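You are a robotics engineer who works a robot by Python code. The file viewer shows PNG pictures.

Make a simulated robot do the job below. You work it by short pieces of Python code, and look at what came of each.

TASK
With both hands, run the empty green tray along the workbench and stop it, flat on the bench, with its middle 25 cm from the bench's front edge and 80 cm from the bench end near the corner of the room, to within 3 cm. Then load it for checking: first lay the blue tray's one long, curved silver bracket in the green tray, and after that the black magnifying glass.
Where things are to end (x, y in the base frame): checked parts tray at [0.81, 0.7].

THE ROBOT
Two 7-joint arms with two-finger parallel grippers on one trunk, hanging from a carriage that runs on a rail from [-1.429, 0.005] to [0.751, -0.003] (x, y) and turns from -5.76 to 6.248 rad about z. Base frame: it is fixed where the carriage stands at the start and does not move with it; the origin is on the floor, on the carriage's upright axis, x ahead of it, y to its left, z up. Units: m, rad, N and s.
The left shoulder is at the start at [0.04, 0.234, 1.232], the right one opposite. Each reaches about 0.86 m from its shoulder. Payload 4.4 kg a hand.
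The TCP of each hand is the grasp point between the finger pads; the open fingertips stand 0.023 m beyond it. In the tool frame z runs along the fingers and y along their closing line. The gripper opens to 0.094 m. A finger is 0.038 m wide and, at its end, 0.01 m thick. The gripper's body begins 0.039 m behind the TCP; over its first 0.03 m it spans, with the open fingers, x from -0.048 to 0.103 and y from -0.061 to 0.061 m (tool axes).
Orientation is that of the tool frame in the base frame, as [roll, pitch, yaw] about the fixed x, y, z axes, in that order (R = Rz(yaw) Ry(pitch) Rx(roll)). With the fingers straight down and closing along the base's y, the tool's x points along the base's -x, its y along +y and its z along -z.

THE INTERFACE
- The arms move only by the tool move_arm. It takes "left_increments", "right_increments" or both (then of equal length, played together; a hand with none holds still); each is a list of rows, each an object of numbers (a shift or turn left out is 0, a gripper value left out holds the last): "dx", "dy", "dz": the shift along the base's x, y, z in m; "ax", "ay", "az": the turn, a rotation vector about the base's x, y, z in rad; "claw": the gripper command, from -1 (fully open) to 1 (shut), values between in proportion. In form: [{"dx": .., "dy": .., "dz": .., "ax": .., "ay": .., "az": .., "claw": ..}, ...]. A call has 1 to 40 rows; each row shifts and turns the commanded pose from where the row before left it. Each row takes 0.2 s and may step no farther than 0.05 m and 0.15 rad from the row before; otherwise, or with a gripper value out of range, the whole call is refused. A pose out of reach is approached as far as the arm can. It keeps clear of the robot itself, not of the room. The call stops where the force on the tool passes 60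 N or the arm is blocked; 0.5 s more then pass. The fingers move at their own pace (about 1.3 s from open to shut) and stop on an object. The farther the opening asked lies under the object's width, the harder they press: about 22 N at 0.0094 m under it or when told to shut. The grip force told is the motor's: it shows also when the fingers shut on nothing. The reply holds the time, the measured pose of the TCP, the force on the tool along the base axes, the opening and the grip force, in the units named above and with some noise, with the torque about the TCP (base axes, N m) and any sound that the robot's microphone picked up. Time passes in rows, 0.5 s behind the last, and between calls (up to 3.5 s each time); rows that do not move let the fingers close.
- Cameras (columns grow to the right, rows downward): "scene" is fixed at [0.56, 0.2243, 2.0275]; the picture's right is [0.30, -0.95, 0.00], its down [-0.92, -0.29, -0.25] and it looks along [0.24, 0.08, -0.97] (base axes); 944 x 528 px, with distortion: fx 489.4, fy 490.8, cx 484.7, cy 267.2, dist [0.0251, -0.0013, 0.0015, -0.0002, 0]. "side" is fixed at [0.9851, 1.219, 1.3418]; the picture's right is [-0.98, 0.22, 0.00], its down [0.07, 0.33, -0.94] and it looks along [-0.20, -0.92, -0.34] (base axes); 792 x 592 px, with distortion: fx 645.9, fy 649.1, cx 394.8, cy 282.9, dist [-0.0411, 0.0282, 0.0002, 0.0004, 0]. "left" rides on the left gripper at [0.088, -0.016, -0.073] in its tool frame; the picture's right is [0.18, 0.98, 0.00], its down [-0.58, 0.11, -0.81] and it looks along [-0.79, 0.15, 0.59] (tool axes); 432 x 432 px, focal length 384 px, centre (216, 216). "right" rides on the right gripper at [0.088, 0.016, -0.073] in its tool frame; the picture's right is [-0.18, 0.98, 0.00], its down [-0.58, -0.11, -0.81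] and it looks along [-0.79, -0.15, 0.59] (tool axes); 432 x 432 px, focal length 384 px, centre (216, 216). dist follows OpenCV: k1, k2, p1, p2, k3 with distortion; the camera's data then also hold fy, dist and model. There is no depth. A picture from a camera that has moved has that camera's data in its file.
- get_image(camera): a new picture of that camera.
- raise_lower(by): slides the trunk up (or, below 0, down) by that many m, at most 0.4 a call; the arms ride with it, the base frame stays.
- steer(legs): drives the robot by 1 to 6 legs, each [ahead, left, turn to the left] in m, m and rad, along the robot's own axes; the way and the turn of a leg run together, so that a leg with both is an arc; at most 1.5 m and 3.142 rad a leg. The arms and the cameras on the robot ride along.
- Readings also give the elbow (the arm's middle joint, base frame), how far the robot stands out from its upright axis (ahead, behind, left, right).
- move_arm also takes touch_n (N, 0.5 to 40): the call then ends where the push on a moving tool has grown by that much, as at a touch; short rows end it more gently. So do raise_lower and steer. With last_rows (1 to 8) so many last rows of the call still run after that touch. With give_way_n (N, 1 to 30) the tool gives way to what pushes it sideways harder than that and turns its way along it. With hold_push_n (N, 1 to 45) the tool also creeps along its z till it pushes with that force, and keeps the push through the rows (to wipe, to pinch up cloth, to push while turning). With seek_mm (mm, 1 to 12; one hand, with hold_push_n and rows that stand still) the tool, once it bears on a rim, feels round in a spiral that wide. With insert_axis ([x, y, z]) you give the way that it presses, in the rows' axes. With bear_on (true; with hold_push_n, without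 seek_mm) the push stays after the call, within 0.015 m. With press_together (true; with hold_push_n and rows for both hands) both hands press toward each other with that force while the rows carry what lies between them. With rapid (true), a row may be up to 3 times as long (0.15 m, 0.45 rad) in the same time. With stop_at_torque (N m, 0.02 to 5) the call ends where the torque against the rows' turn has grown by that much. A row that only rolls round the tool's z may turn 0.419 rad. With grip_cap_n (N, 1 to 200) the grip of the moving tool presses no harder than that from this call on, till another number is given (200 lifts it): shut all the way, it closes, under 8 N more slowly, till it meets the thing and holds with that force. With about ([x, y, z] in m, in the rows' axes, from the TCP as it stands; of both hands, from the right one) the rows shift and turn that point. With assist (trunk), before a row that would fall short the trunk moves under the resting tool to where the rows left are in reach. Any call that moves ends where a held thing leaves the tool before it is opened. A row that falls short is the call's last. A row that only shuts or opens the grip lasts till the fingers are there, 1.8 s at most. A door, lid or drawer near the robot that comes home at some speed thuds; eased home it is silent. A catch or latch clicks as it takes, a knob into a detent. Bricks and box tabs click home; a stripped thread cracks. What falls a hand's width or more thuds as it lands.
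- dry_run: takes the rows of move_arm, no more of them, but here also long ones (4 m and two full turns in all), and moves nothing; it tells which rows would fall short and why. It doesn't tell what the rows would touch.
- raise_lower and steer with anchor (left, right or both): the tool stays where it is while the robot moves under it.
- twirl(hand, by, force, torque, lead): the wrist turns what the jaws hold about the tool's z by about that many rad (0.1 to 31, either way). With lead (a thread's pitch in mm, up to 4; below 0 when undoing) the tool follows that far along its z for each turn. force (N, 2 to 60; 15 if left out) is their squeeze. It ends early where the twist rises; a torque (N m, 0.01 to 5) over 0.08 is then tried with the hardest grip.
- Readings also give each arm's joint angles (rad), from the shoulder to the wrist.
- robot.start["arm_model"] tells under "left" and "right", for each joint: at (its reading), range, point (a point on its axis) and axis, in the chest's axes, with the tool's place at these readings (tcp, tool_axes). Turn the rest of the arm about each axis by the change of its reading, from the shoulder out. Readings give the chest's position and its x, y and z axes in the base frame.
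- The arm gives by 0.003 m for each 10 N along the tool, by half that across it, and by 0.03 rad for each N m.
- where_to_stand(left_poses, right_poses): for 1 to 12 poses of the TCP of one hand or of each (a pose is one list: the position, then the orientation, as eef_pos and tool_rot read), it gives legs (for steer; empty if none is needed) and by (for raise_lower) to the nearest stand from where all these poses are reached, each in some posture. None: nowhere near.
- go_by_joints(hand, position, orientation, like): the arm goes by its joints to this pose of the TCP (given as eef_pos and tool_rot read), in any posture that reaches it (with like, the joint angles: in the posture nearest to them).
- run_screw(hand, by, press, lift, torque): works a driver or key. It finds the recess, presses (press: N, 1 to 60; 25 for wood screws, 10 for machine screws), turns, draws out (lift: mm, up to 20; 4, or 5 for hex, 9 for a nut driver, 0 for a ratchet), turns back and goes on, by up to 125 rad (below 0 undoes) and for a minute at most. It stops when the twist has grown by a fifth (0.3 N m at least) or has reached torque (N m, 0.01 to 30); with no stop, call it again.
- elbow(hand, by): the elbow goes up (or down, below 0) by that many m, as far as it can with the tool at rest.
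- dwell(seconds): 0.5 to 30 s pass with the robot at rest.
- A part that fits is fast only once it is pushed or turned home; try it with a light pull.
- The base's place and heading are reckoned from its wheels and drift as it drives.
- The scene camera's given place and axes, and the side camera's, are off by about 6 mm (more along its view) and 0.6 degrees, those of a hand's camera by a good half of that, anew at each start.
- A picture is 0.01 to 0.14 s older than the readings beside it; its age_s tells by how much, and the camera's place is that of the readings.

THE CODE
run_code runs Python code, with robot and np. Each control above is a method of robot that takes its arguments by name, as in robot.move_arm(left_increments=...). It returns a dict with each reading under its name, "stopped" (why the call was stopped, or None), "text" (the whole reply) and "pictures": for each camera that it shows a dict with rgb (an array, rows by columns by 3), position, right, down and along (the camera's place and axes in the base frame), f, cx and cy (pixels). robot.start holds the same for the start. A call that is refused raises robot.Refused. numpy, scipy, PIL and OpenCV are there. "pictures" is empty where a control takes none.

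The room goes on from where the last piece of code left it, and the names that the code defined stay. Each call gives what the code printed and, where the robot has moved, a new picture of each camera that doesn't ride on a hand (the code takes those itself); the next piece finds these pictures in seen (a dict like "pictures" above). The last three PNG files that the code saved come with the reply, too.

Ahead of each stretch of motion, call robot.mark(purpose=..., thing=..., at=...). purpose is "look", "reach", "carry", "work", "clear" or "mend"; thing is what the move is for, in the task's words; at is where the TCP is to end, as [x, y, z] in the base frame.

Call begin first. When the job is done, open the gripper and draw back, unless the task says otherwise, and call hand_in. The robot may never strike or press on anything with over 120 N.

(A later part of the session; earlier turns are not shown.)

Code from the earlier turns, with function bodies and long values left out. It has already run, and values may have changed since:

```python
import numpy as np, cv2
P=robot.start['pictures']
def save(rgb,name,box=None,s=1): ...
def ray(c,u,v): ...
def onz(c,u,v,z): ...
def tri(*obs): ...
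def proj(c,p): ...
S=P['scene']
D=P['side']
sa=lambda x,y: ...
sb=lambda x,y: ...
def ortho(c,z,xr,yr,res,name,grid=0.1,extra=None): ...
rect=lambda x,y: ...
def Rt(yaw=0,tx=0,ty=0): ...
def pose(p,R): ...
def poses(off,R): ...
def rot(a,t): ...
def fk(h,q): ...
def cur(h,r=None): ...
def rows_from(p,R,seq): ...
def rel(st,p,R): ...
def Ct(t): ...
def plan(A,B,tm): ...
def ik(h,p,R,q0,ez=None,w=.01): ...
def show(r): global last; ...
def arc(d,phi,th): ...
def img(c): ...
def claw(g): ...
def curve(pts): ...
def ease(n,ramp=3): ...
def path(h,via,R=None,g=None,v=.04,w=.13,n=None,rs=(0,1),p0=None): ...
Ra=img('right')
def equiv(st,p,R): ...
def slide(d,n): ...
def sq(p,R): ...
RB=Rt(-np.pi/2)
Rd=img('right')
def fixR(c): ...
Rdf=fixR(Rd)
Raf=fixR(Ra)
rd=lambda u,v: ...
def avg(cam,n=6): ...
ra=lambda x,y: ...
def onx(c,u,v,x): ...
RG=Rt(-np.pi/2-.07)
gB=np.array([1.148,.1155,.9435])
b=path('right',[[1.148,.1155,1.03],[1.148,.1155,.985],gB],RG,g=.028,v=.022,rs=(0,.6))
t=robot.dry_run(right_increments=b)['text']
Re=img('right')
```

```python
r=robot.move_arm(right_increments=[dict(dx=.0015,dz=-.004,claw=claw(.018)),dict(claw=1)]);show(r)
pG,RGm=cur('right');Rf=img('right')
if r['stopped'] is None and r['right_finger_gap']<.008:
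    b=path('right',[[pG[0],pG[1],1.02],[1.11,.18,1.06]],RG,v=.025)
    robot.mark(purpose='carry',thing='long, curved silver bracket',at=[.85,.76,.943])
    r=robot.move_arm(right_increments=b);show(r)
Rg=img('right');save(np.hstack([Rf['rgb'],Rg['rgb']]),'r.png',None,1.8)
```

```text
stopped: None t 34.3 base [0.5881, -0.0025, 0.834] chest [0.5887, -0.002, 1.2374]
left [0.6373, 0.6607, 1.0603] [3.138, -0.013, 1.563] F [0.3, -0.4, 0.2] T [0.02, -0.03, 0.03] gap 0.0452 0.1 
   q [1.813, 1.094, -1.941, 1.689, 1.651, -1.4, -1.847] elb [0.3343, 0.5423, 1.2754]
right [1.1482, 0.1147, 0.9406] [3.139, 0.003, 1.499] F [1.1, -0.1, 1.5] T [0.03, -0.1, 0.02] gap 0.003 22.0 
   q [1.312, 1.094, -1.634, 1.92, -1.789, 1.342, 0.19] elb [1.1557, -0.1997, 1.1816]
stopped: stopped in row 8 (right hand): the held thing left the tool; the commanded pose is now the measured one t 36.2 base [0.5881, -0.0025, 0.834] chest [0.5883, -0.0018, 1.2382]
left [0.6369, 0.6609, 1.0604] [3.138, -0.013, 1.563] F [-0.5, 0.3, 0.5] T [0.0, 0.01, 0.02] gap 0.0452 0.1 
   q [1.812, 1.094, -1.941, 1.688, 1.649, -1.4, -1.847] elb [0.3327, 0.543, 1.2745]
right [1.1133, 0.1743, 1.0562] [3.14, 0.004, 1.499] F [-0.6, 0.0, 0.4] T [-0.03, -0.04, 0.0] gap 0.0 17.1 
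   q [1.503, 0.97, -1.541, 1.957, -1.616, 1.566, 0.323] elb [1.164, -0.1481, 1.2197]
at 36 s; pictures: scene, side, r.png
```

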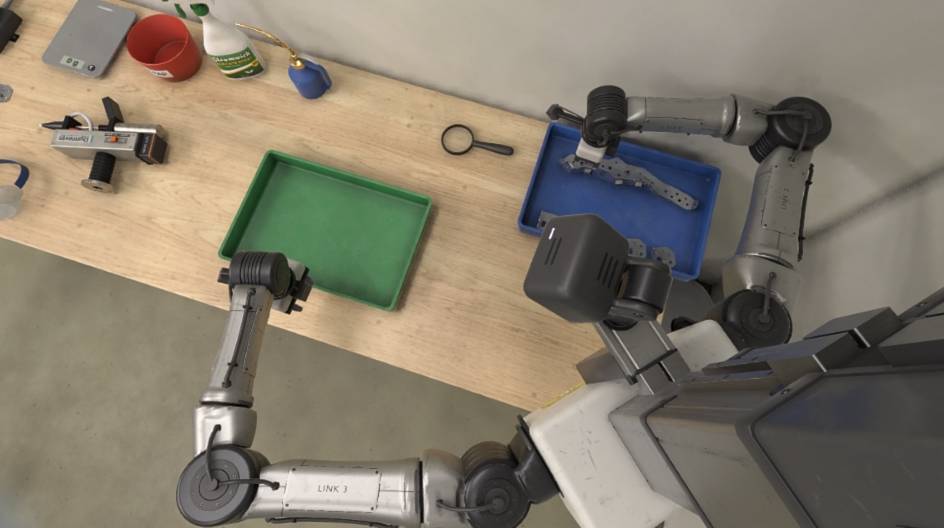

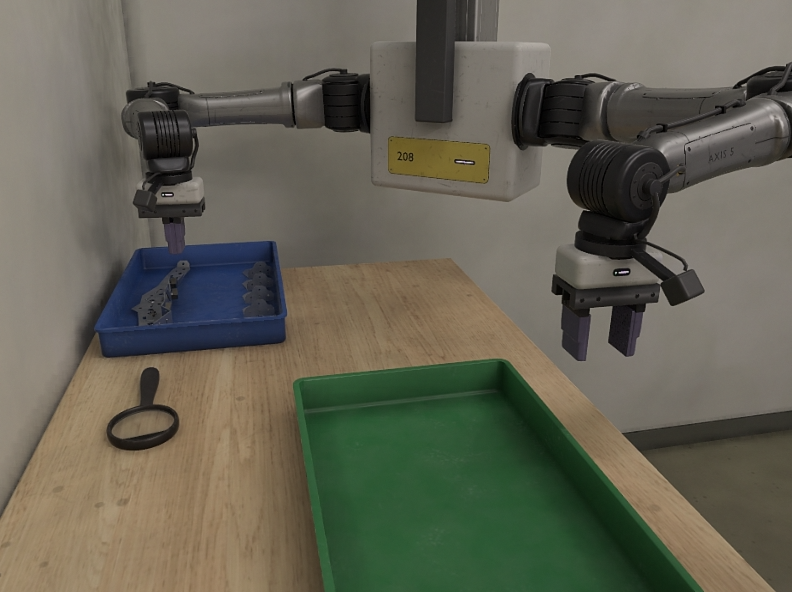

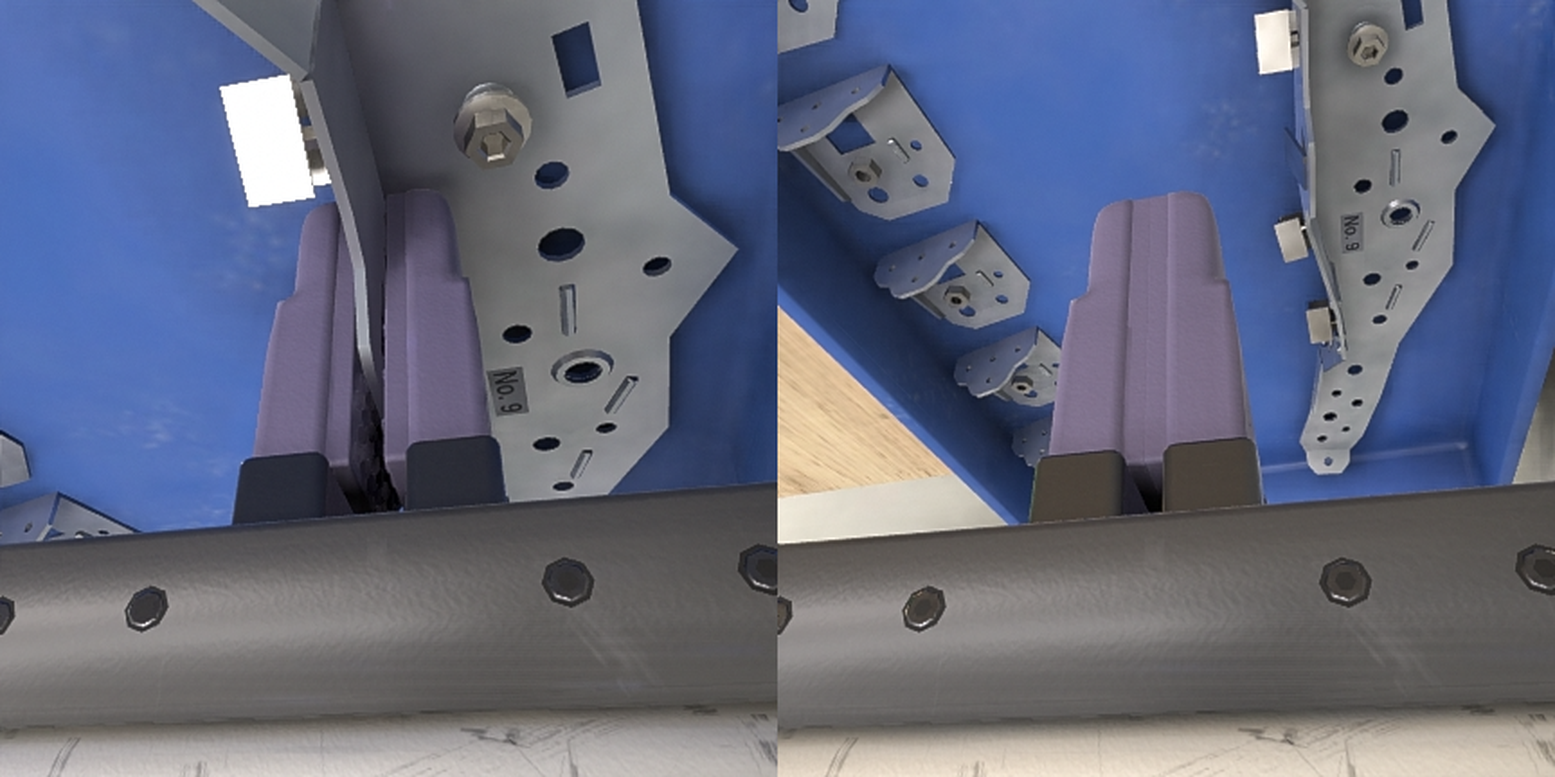

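```python
print(r['text'])
Rg=img('right');Rgf=fixR(Rg)
ortho(Rgf,0.909,(1.09,1.25),(-0.15,0.25),0.00025,'o3.png',grid=.02)
S3=avg('scene');Sx=dict(S3);Sx['position']=S['position']+np.array([-.003,.011,0])
ortho(Sx,0.909,(1.09,1.25),(-0.15,0.25),0.00025,'o2.png',grid=.02)
save(Rg['rgb'],'r.png',(250,0,420,280),5)
```

```text
time: 36.2
left_eef_pos: [0.6369, 0.6609, 1.0604]
left_tool_rot: [3.138, -0.013, 1.563]
left_wrist_force: [-0.5, 0.3, 0.5]
left_torque: [0.0, 0.01, 0.02]
left_finger_gap: 0.0452
left_grasp_force: 0.1
left_joint angles: [1.812, 1.094, -1.941, 1.688, 1.649, -1.4, -1.847]
left_elbow: [0.3327, 0.543, 1.2745]
right_eef_pos: [1.1133, 0.1743, 1.0562]
right_tool_rot: [3.14, 0.004, 1.499]
right_wrist_force: [-0.6, 0.0, 0.4]
right_torque: [-0.03, -0.04, 0.0]
right_finger_gap: 0.0
right_grasp_force: 17.1
right_joint angles: [1.503, 0.97, -1.541, 1.957, -1.616, 1.566, 0.323]
right_elbow: [1.164, -0.1481, 1.2197]
right joints allow a turn about the tool's z of: [2.618, -3.316]
trunk travel left (down, up): [-0.375, 0.395]
robot x, y, heading: [0.5881, -0.0025, 0.834]
stands out: [0.603, 0.094, 0.63, 0.596]
chest position: [0.5883, -0.0018, 1.2382]
chest axes: [[0.6708, 0.7416, 0.0002], [-0.7416, 0.6708, 0.0002], [0.0, -0.0003, 1.0]]
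stopped in row 8 (right hand): the held thing left the tool; the commanded pose is now the measured one
at 36 s; pictures: o3.png, o2.png, r.png
```

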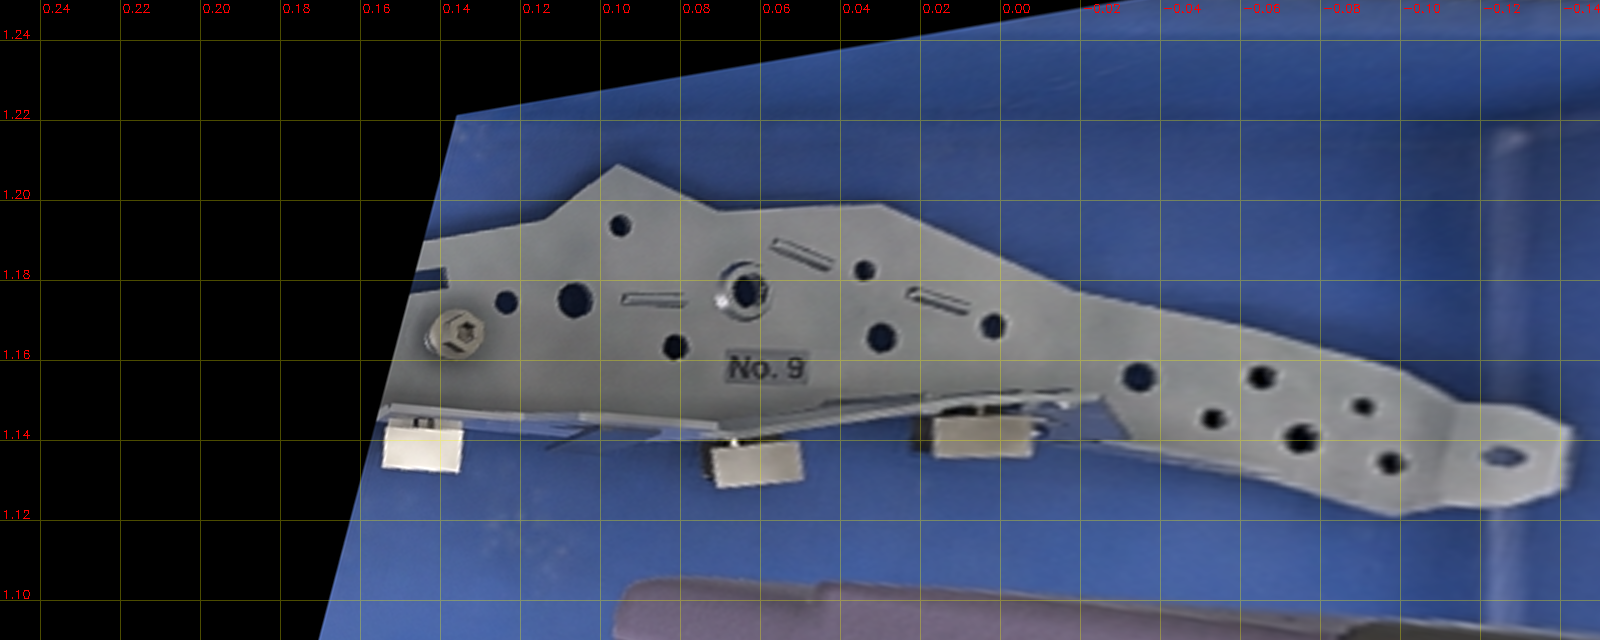

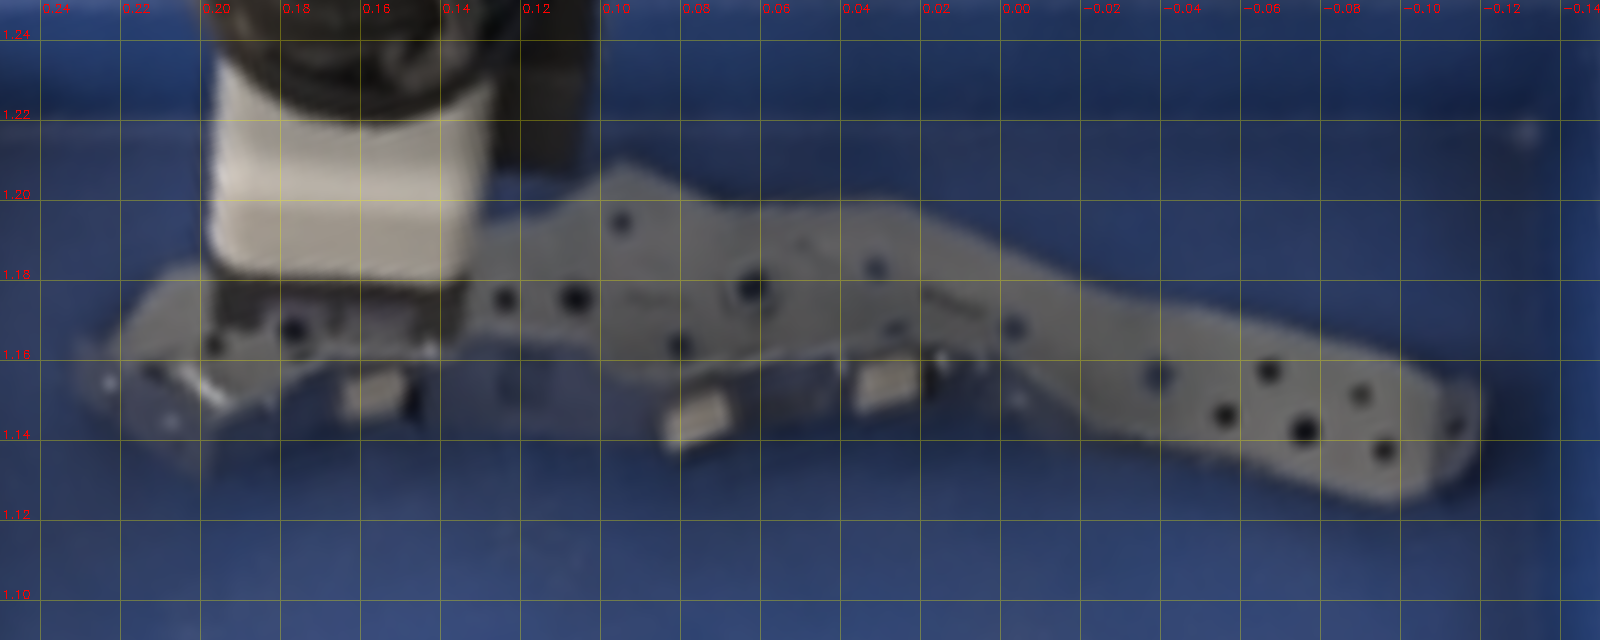

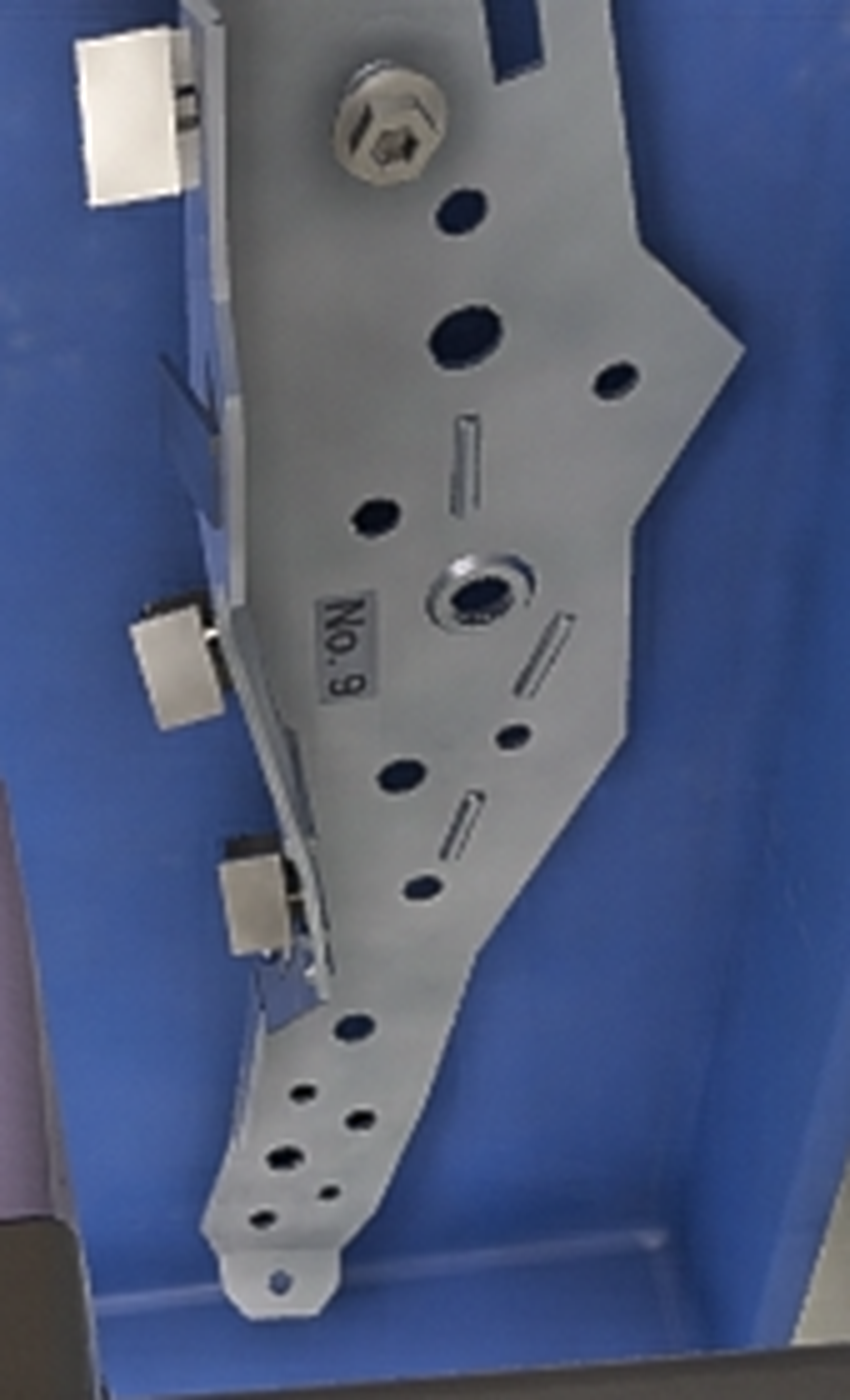

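```python
Ref=fixR(Re)
zs=[]
for a,b in [((799,404),(822,318)),((884,429),(956,350)),((788,346),(812,218)),((855,595),(878,580))]:
    p,e=tri(rd(*a),(Ref,b[0]/2.5,b[1]/2.5));print(p,e);zs.append(p[2])
RG=Rt(-np.pi/2+.135);gB=np.array([1.1365,.072,.9385])
b=path('right',[[gB[0],gB[1],1.04],[gB[0],gB[1],.985],gB],RG,g=.034,v=.022,rs=(0,.6))
t=robot.dry_run(right_increments=b)['text'];print(len(b),t)
if 'every row' in t and np.mean(zs)<.913:
    robot.mark(purpose='mend',thing='long, curved silver bracket',at=gB.tolist())
    r=robot.move_arm(right_increments=b);show(r)
Rh=img('right');save(Rh['rgb'],'r.png',None,2.5)
save(np.clip(np.asarray(img('side')['rgb'],float)*1.5,0,255),'b.png',(85,210,235,360),6)
```

```text
[1.182  0.0964 0.8997] [0.0001, 0.0001]
[1.2017 0.0866 0.9021] [0.0001, 0.0001]
[1.181  0.1155 0.9009] [0.0002, 0.0002]
[1.1915 0.0232 0.9023] [0.0003, 0.0003]
12 every row is in reach
stopped: None t 39.0 base [0.588, -0.0025, 0.834] chest [0.5876, -0.0025, 1.2375]
left [0.6369, 0.6606, 1.0602] [3.139, -0.012, 1.563] F [0.9, -1.1, 0.7] T [-0.01, -0.02, 0.0] gap 0.0452 0.1 
   q [1.81, 1.094, -1.941, 1.688, 1.649, -1.398, -1.847] elb [0.3358, 0.5455, 1.2753]
right [1.1358, 0.0719, 0.9373] [-3.14, 0.001, 1.708] F [0.3, -0.9, 0.5] T [0.02, 0.0, 0.02] gap 0.0341 0.1 
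   q [1.292, 1.21, -1.651, 2.026, -1.815, 1.311, -0.017] elb [1.1448, -0.2403, 1.19]
at 39 s; pictures: scene, side, r.png, b.png
```

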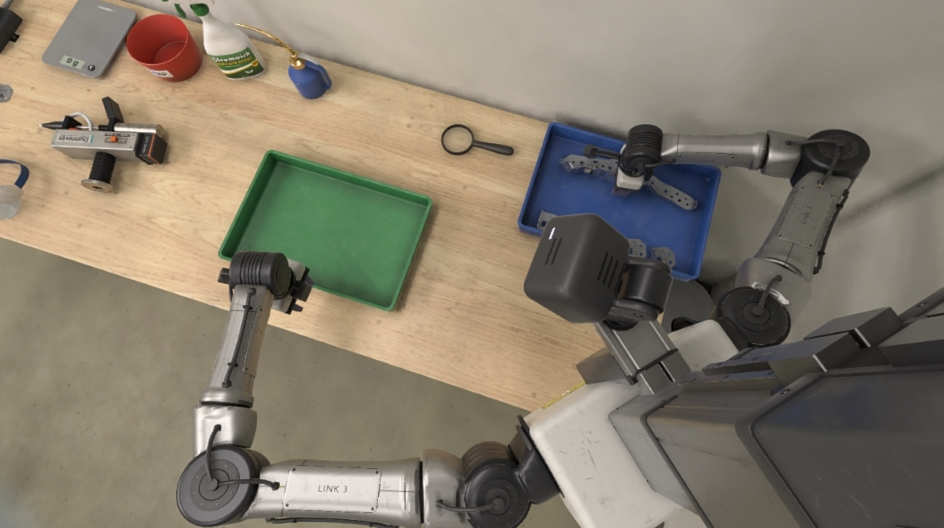

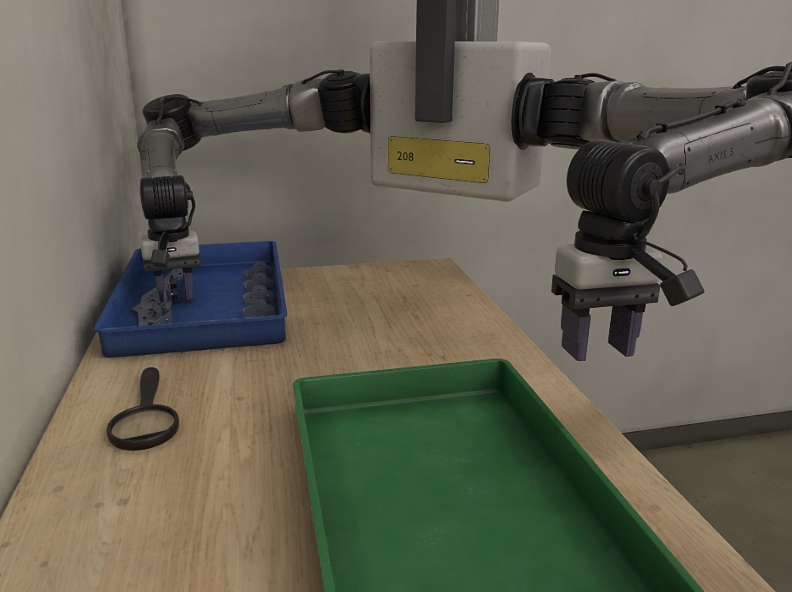

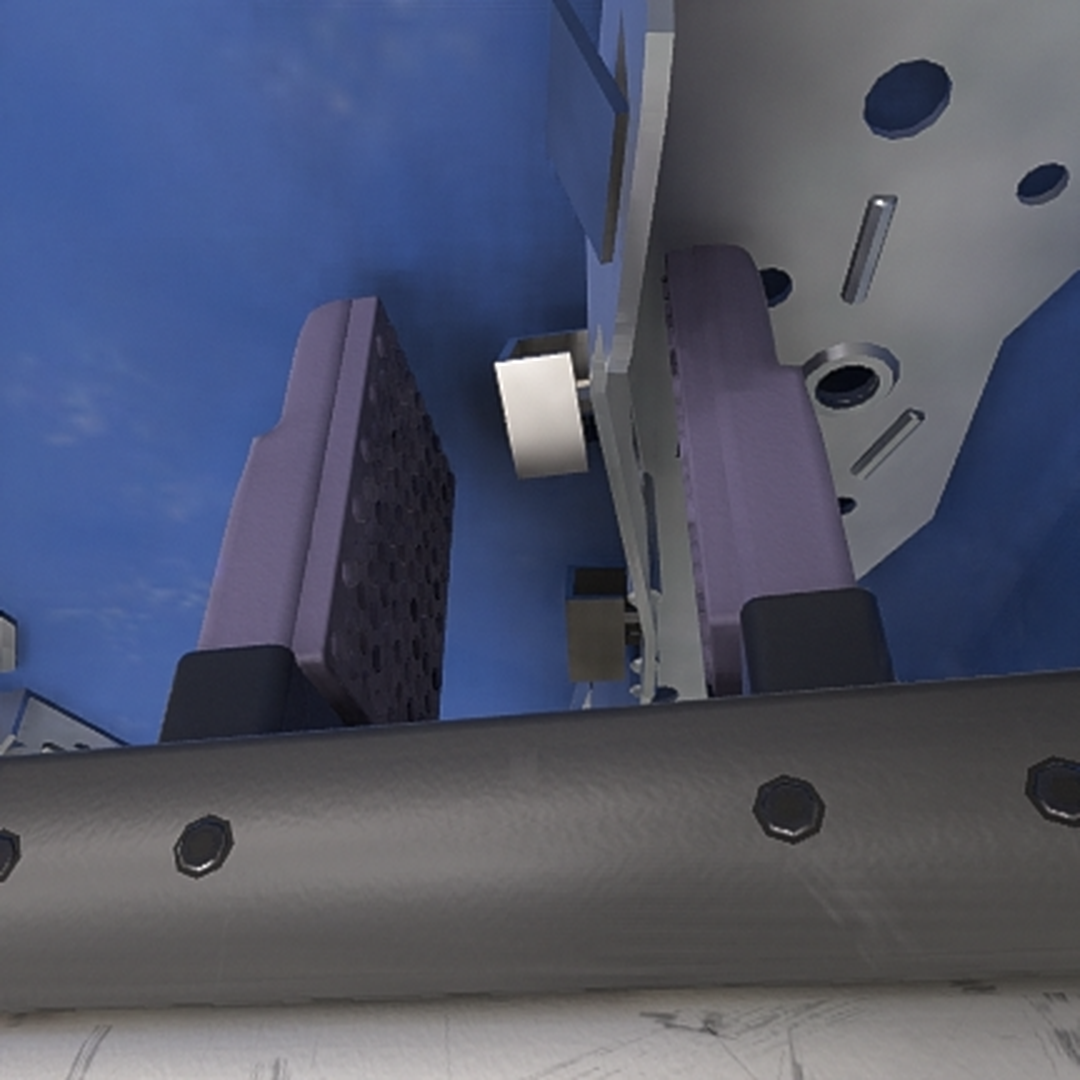

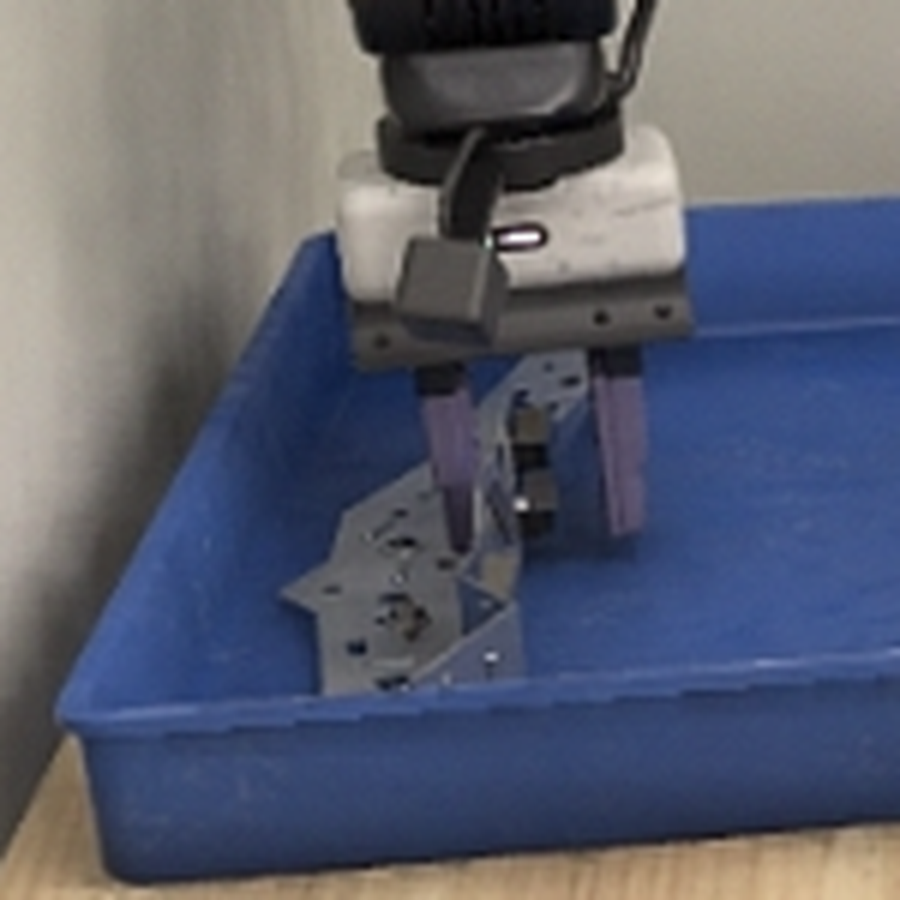

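```python
Rhf=fixR(Rh);p,R=cur('right')
rg=lambda x,y:(Rgf,250+x/5,y/5)
rh=lambda x,y:(Rhf,x/2.5,y/2.5)
for k,(a,b) in {'clip near-out':((130,625),(496,363)),'clip far-out':((163,730),(518,478)),'clip far-in':((226,712),(587,471)),'hole big':((465,337),(907,99)),'hole tip':((616,381),(1043,183)),'boss':((481,596),(846,386)),'tab near':((233,397),(659,33)),'tab far':((238,603),(620,370))}.items():
    q,e=tri(rg(*a),rh(*b));print(k,q,e,'tool',R.T@(q-p))
for k,(a,z) in {'flange top near':((619,385),.935),'flange top far':((649,690),.935),'clip near-out':((496,363),.922),'clip far-out':((518,478),.93),'hole big':((907,99),.907)}.items():
    q=onz(*rh(*a),z);print(k,q,'tool',R.T@(q-p))
```

```text
clip near-out [1.129  0.0793 0.9198] [0.0006, 0.0006] tool [ 0.0083 -0.0057  0.0175]
clip far-out [1.1313 0.0713 0.9324] [0.0004, 0.0004] tool [ 0.     -0.0045  0.0049]
clip far-in [1.1399 0.0759 0.9357] [0.0004, 0.0004] tool [0.0034 0.0046 0.0016]
hole big [1.1756 0.1053 0.9088] [0.0006, 0.0006] tool [0.0277 0.044  0.0284]
hole tip [1.1939 0.0946 0.9096] [0.0004, 0.0004] tool [0.0146 0.0607 0.0276]
boss [1.1765 0.0669 0.9138] [0.0005, 0.0005] tool [-0.0105  0.0397  0.0234]
tab near [1.1445 0.132  0.947 ] [0.0006, 0.0006] tool [ 0.0584  0.0168 -0.0098]
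tab far [1.1415 0.1201 0.9652] [0.0004, 0.0004] tool [ 0.047   0.0122 -0.028 ]
flange top near [1.1438 0.089  0.935 ] tool [0.0159 0.0103 0.0023]
flange top far [1.15   0.0183 0.935 ] tool [-0.055   0.0067  0.0023]
clip near-out [1.1295 0.0806 0.922 ] tool [ 0.0095 -0.005   0.0153]
clip far-out [1.1315 0.0681 0.93  ] tool [-0.0032 -0.0048  0.0073]
hole big [1.1767 0.1037 0.907 ] tool [0.0259 0.0449 0.0302]
at 39 s; pictures: none, as the robot has not moved
```

```python
r=robot.move_arm(right_increments=[dict(dx=.003,dz=-.002,az=-.025,claw=claw(.026)),dict(claw=1)]);show(r)
pG,RGm=cur('right');Ri=img('right')
if r['stopped'] is None:
    robot.mark(purpose='carry',thing='long, curved silver bracket',at=[.85,.715,.936])
    r=robot.move_arm(right_increments=[dict(dz=z) for z in (.003,.005,.006,.006,.004)]);show(r)
Rj=img('right');save(np.hstack([Ri['rgb'],Rj['rgb']]),'r.png',None,1.8)
save(np.clip(np.asarray(img('side')['rgb'],float)*1.5,0,255),'b.png',(85,210,235,360),6)
```

```text
stopped: None t 39.9 base [0.5881, -0.0025, 0.834] chest [0.5877, -0.0025, 1.2375]
left [0.6369, 0.6607, 1.0603] [3.142, -0.014, 1.563] F [0.7, 0.0, 0.2] T [-0.02, -0.03, -0.03] gap 0.0452 0.0 
   q [1.81, 1.094, -1.941, 1.688, 1.649, -1.398, -1.847] elb [0.3358, 0.5455, 1.2753]
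right [1.1402, 0.0709, 0.9368] [-3.141, 0.0, 1.68] F [0.1, 0.4, -0.3] T [0.05, -0.07, -0.07] gap 0.0145 22.0 
   q [1.286, 1.21, -1.649, 2.016, -1.815, 1.306, 0.0] elb [1.1436, -0.2424, 1.1892]
stopped: None t 41.2 base [0.5881, -0.0025, 0.834] chest [0.5875, -0.0025, 1.2375]
left [0.6368, 0.6606, 1.0603] [3.139, -0.014, 1.563] F [0.4, -0.1, 0.8] T [0.01, -0.03, 0.0] gap 0.0452 0.1 
   q [1.81, 1.094, -1.941, 1.688, 1.649, -1.398, -1.847] elb [0.3359, 0.5448, 1.2742]
right [1.1397, 0.072, 0.9612] [-3.138, 0.0, 1.68] F [0.5, 0.4, -2.1] T [-0.02, 0.05, -0.03] gap 0.0145 22.5 
   q [1.319, 1.227, -1.62, 2.044, -1.775, 1.358, -0.005] elb [1.1442, -0.2457, 1.1998]
at 41 s; pictures: scene, side, r.png, b.png
```

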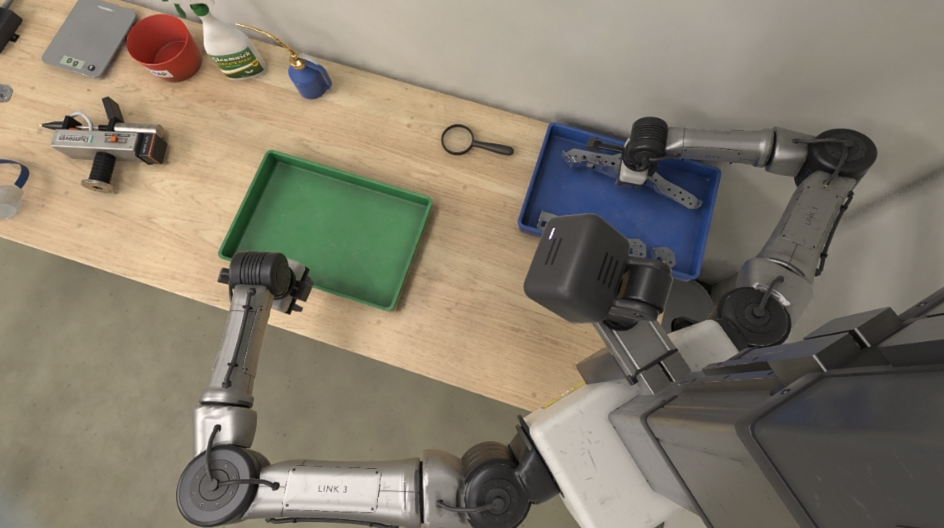

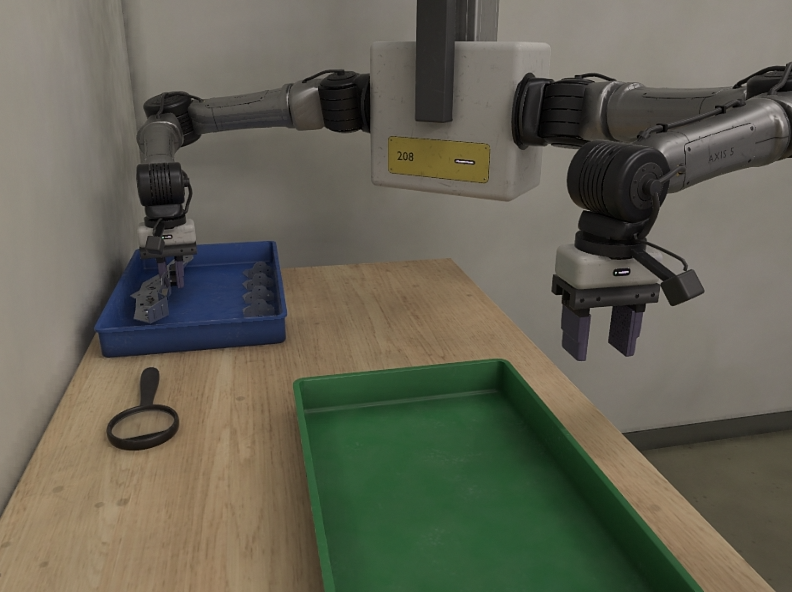

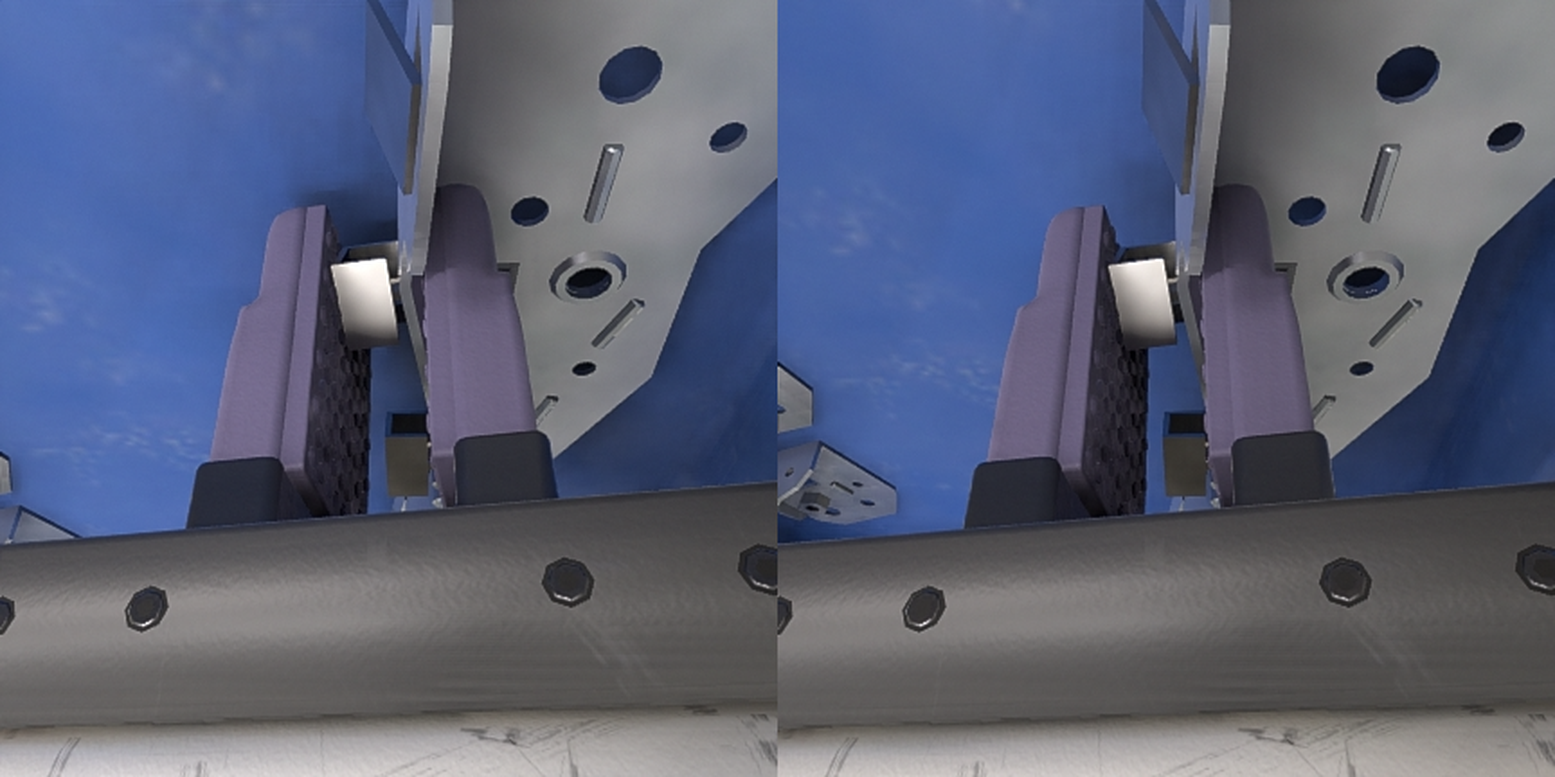

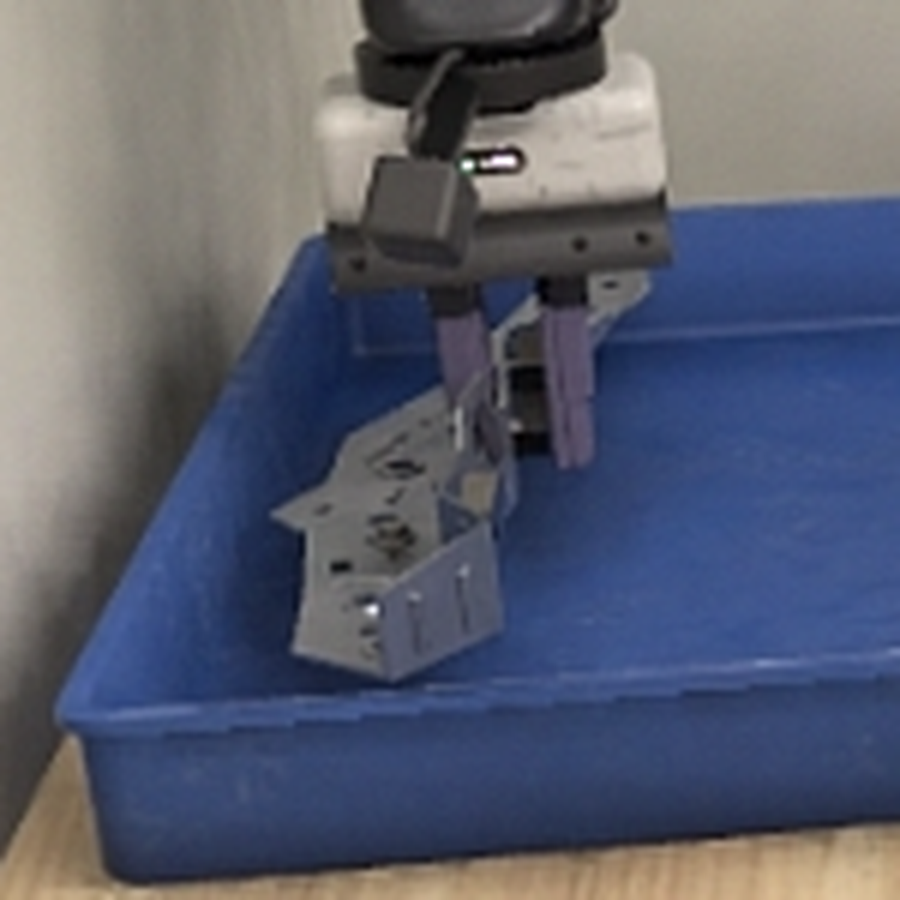

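```python
p,R=cur('right')
robot.mark(purpose='carry',thing='long, curved silver bracket',at=[.735,.717,.936])
b=path('right',[[p[0],p[1],1.03],[1.09,.19,1.04]],rot([0,0,1],-.3)@RGm,v=.024,w=.07,rs=(.35,1))
Bst=(.588,1.75)
chk=b+rows_from(np.array([1.09,.19,1.04]),rot([0,0,1],-.3)@RGm,[equiv(Bst,[.735,.72,1.02],RGm),equiv(Bst,[.735,.72,.93],RGm),equiv(Bst,[.735,.72,1.02],RGm),equiv(Bst,[1.14,.42,1.02],RB),equiv(Bst,[1.14,.42,.925],RB),equiv(Bst,[1.14,.42,1.02],RB),equiv(Bst,[.875,.65,1.02],RB),equiv(Bst,[.875,.65,.925],RB)])
t=robot.dry_run(right_increments=chk)['text'];print(len(b),t)
if 'every row' in t:
    r=robot.move_arm(right_increments=b);show(r)
    if r['stopped'] is None and r['right_finger_gap']>.013:
        r=robot.steer(legs=[[0,0,.90]]);show(r)
Rk=img('right');save(np.hstack([Rj['rgb'],Rk['rgb']]),'r.png',None,1.8)
```

```text
10 every row is in reach
stopped: None t 43.6 base [0.588, -0.0025, 0.834] chest [0.5877, -0.0013, 1.2379]
left [0.6368, 0.6606, 1.0602] [3.139, -0.014, 1.563] F [0.7, -0.4, 0.3] T [0.01, -0.03, -0.01] gap 0.0452 0.1 
   q [1.812, 1.094, -1.941, 1.688, 1.651, -1.4, -1.847] elb [0.3359, 0.5448, 1.2742]
right [1.0896, 0.19, 1.04] [3.141, 0.0, 1.38] F [0.3, -0.5, -1.9] T [0.02, 0.06, 0.0] gap 0.0145 22.4 
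   q [1.468, 0.915, -1.543, 1.976, -1.649, 1.545, 0.515] elb [1.1611, -0.131, 1.2106]
stopped: None t 46.4 base [0.5876, -0.0013, 1.713] chest [0.588, -0.0013, 1.2379]
left [0.1103, 0.4596, 1.0598] [3.141, -0.013, 2.441] F [-0.5, -0.1, 0.0] T [0.0, -0.03, -0.01] gap 0.0452 0.1 
   q [1.812, 1.094, -1.941, 1.689, 1.651, -1.4, -1.847] elb [0.0034, 0.1514, 1.2723]
right [0.7615, 0.5051, 1.0385] [3.141, -0.001, 2.259] F [0.8, -0.3, -2.3] T [-0.05, 0.03, 0.01] gap 0.0145 22.4 
   q [1.468, 0.915, -1.543, 1.974, -1.649, 1.545, 0.513] elb [1.0517, 0.359, 1.2128]
at 46 s; pictures: scene, side, r.png
```

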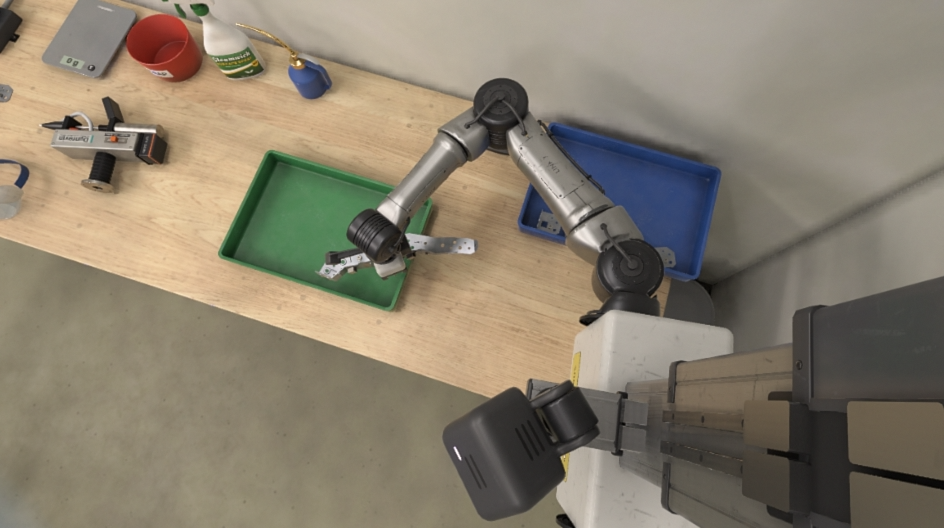

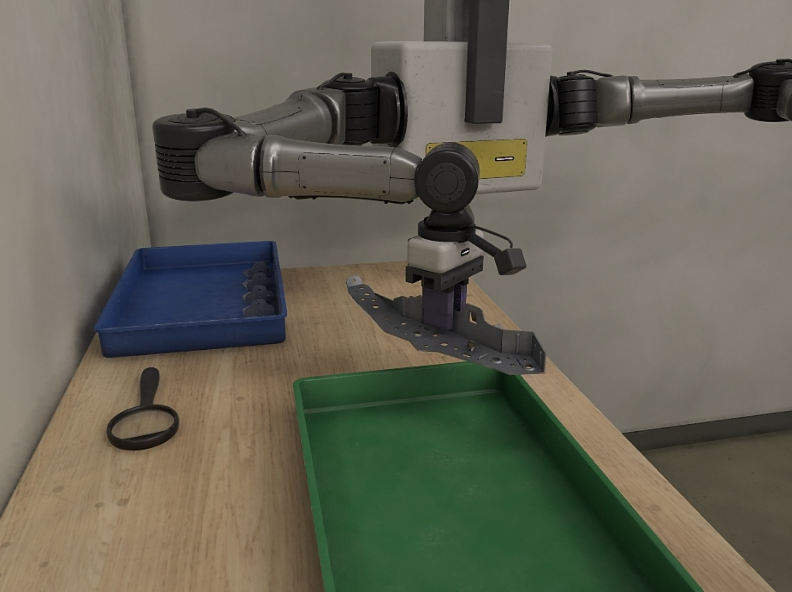

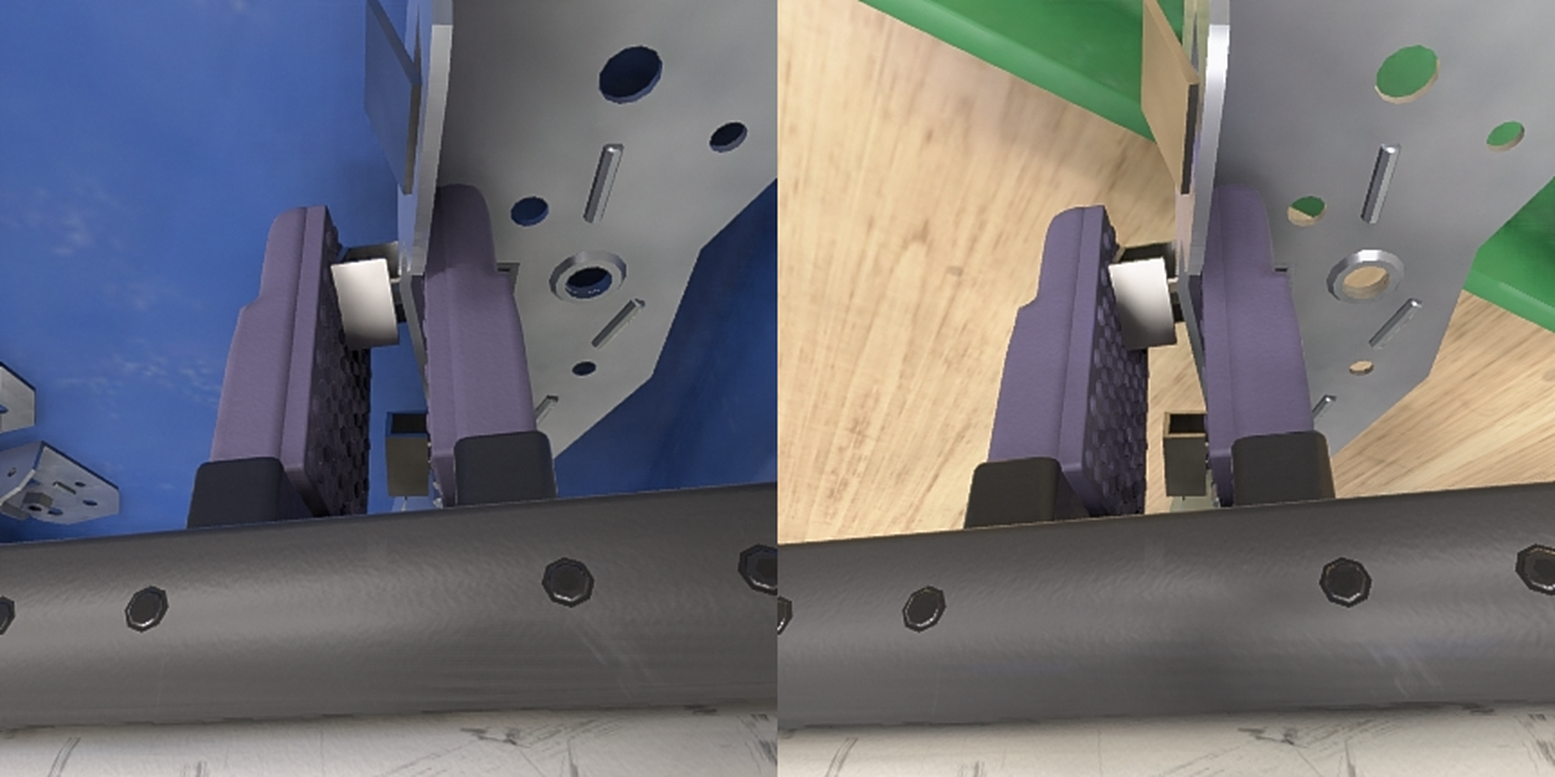

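```python
RP=rot([0,0,1],.04)@RGm
pB=np.array([.735,.717,.995])
b=path('right',[[.737,.70,1.04],pB],RP,v=.03,w=.1,rs=(0,.85))
t=robot.dry_run(right_increments=b+[dict(dz=-.065)])['text'];print(len(b),t)
if 'every row' in t:
    r=robot.move_arm(right_increments=b);show(r)
S4=avg('scene',3);Sx=dict(S4);Sx['position']=S['position']+np.array([-.003,.011,0])
ortho(Sx,0.96,(0.62,1.0),(0.44,0.96),0.0005,'o2.png',grid=.05)
```

```text
11 every row is in reach
stopped: None t 48.9 base [0.5876, -0.0013, 1.713] chest [0.5879, -0.0013, 1.2379]
left [0.1101, 0.4594, 1.0598] [3.141, -0.013, 2.441] F [0.5, 0.1, -0.1] T [0.03, 0.0, 0.01] gap 0.0452 0.2 
   q [1.812, 1.094, -1.941, 1.689, 1.651, -1.4, -1.847] elb [0.0034, 0.1514, 1.2723]
right [0.7356, 0.7178, 0.9943] [-3.137, -0.004, 1.721] F [0.5, 0.5, -2.6] T [-0.02, 0.01, 0.03] gap 0.0145 21.8 
   q [1.424, 0.443, -1.513, 0.911, -1.669, 1.48, 0.459] elb [0.8998, 0.4344, 1.1868]
at 49 s; pictures: scene, side, o2.png
```

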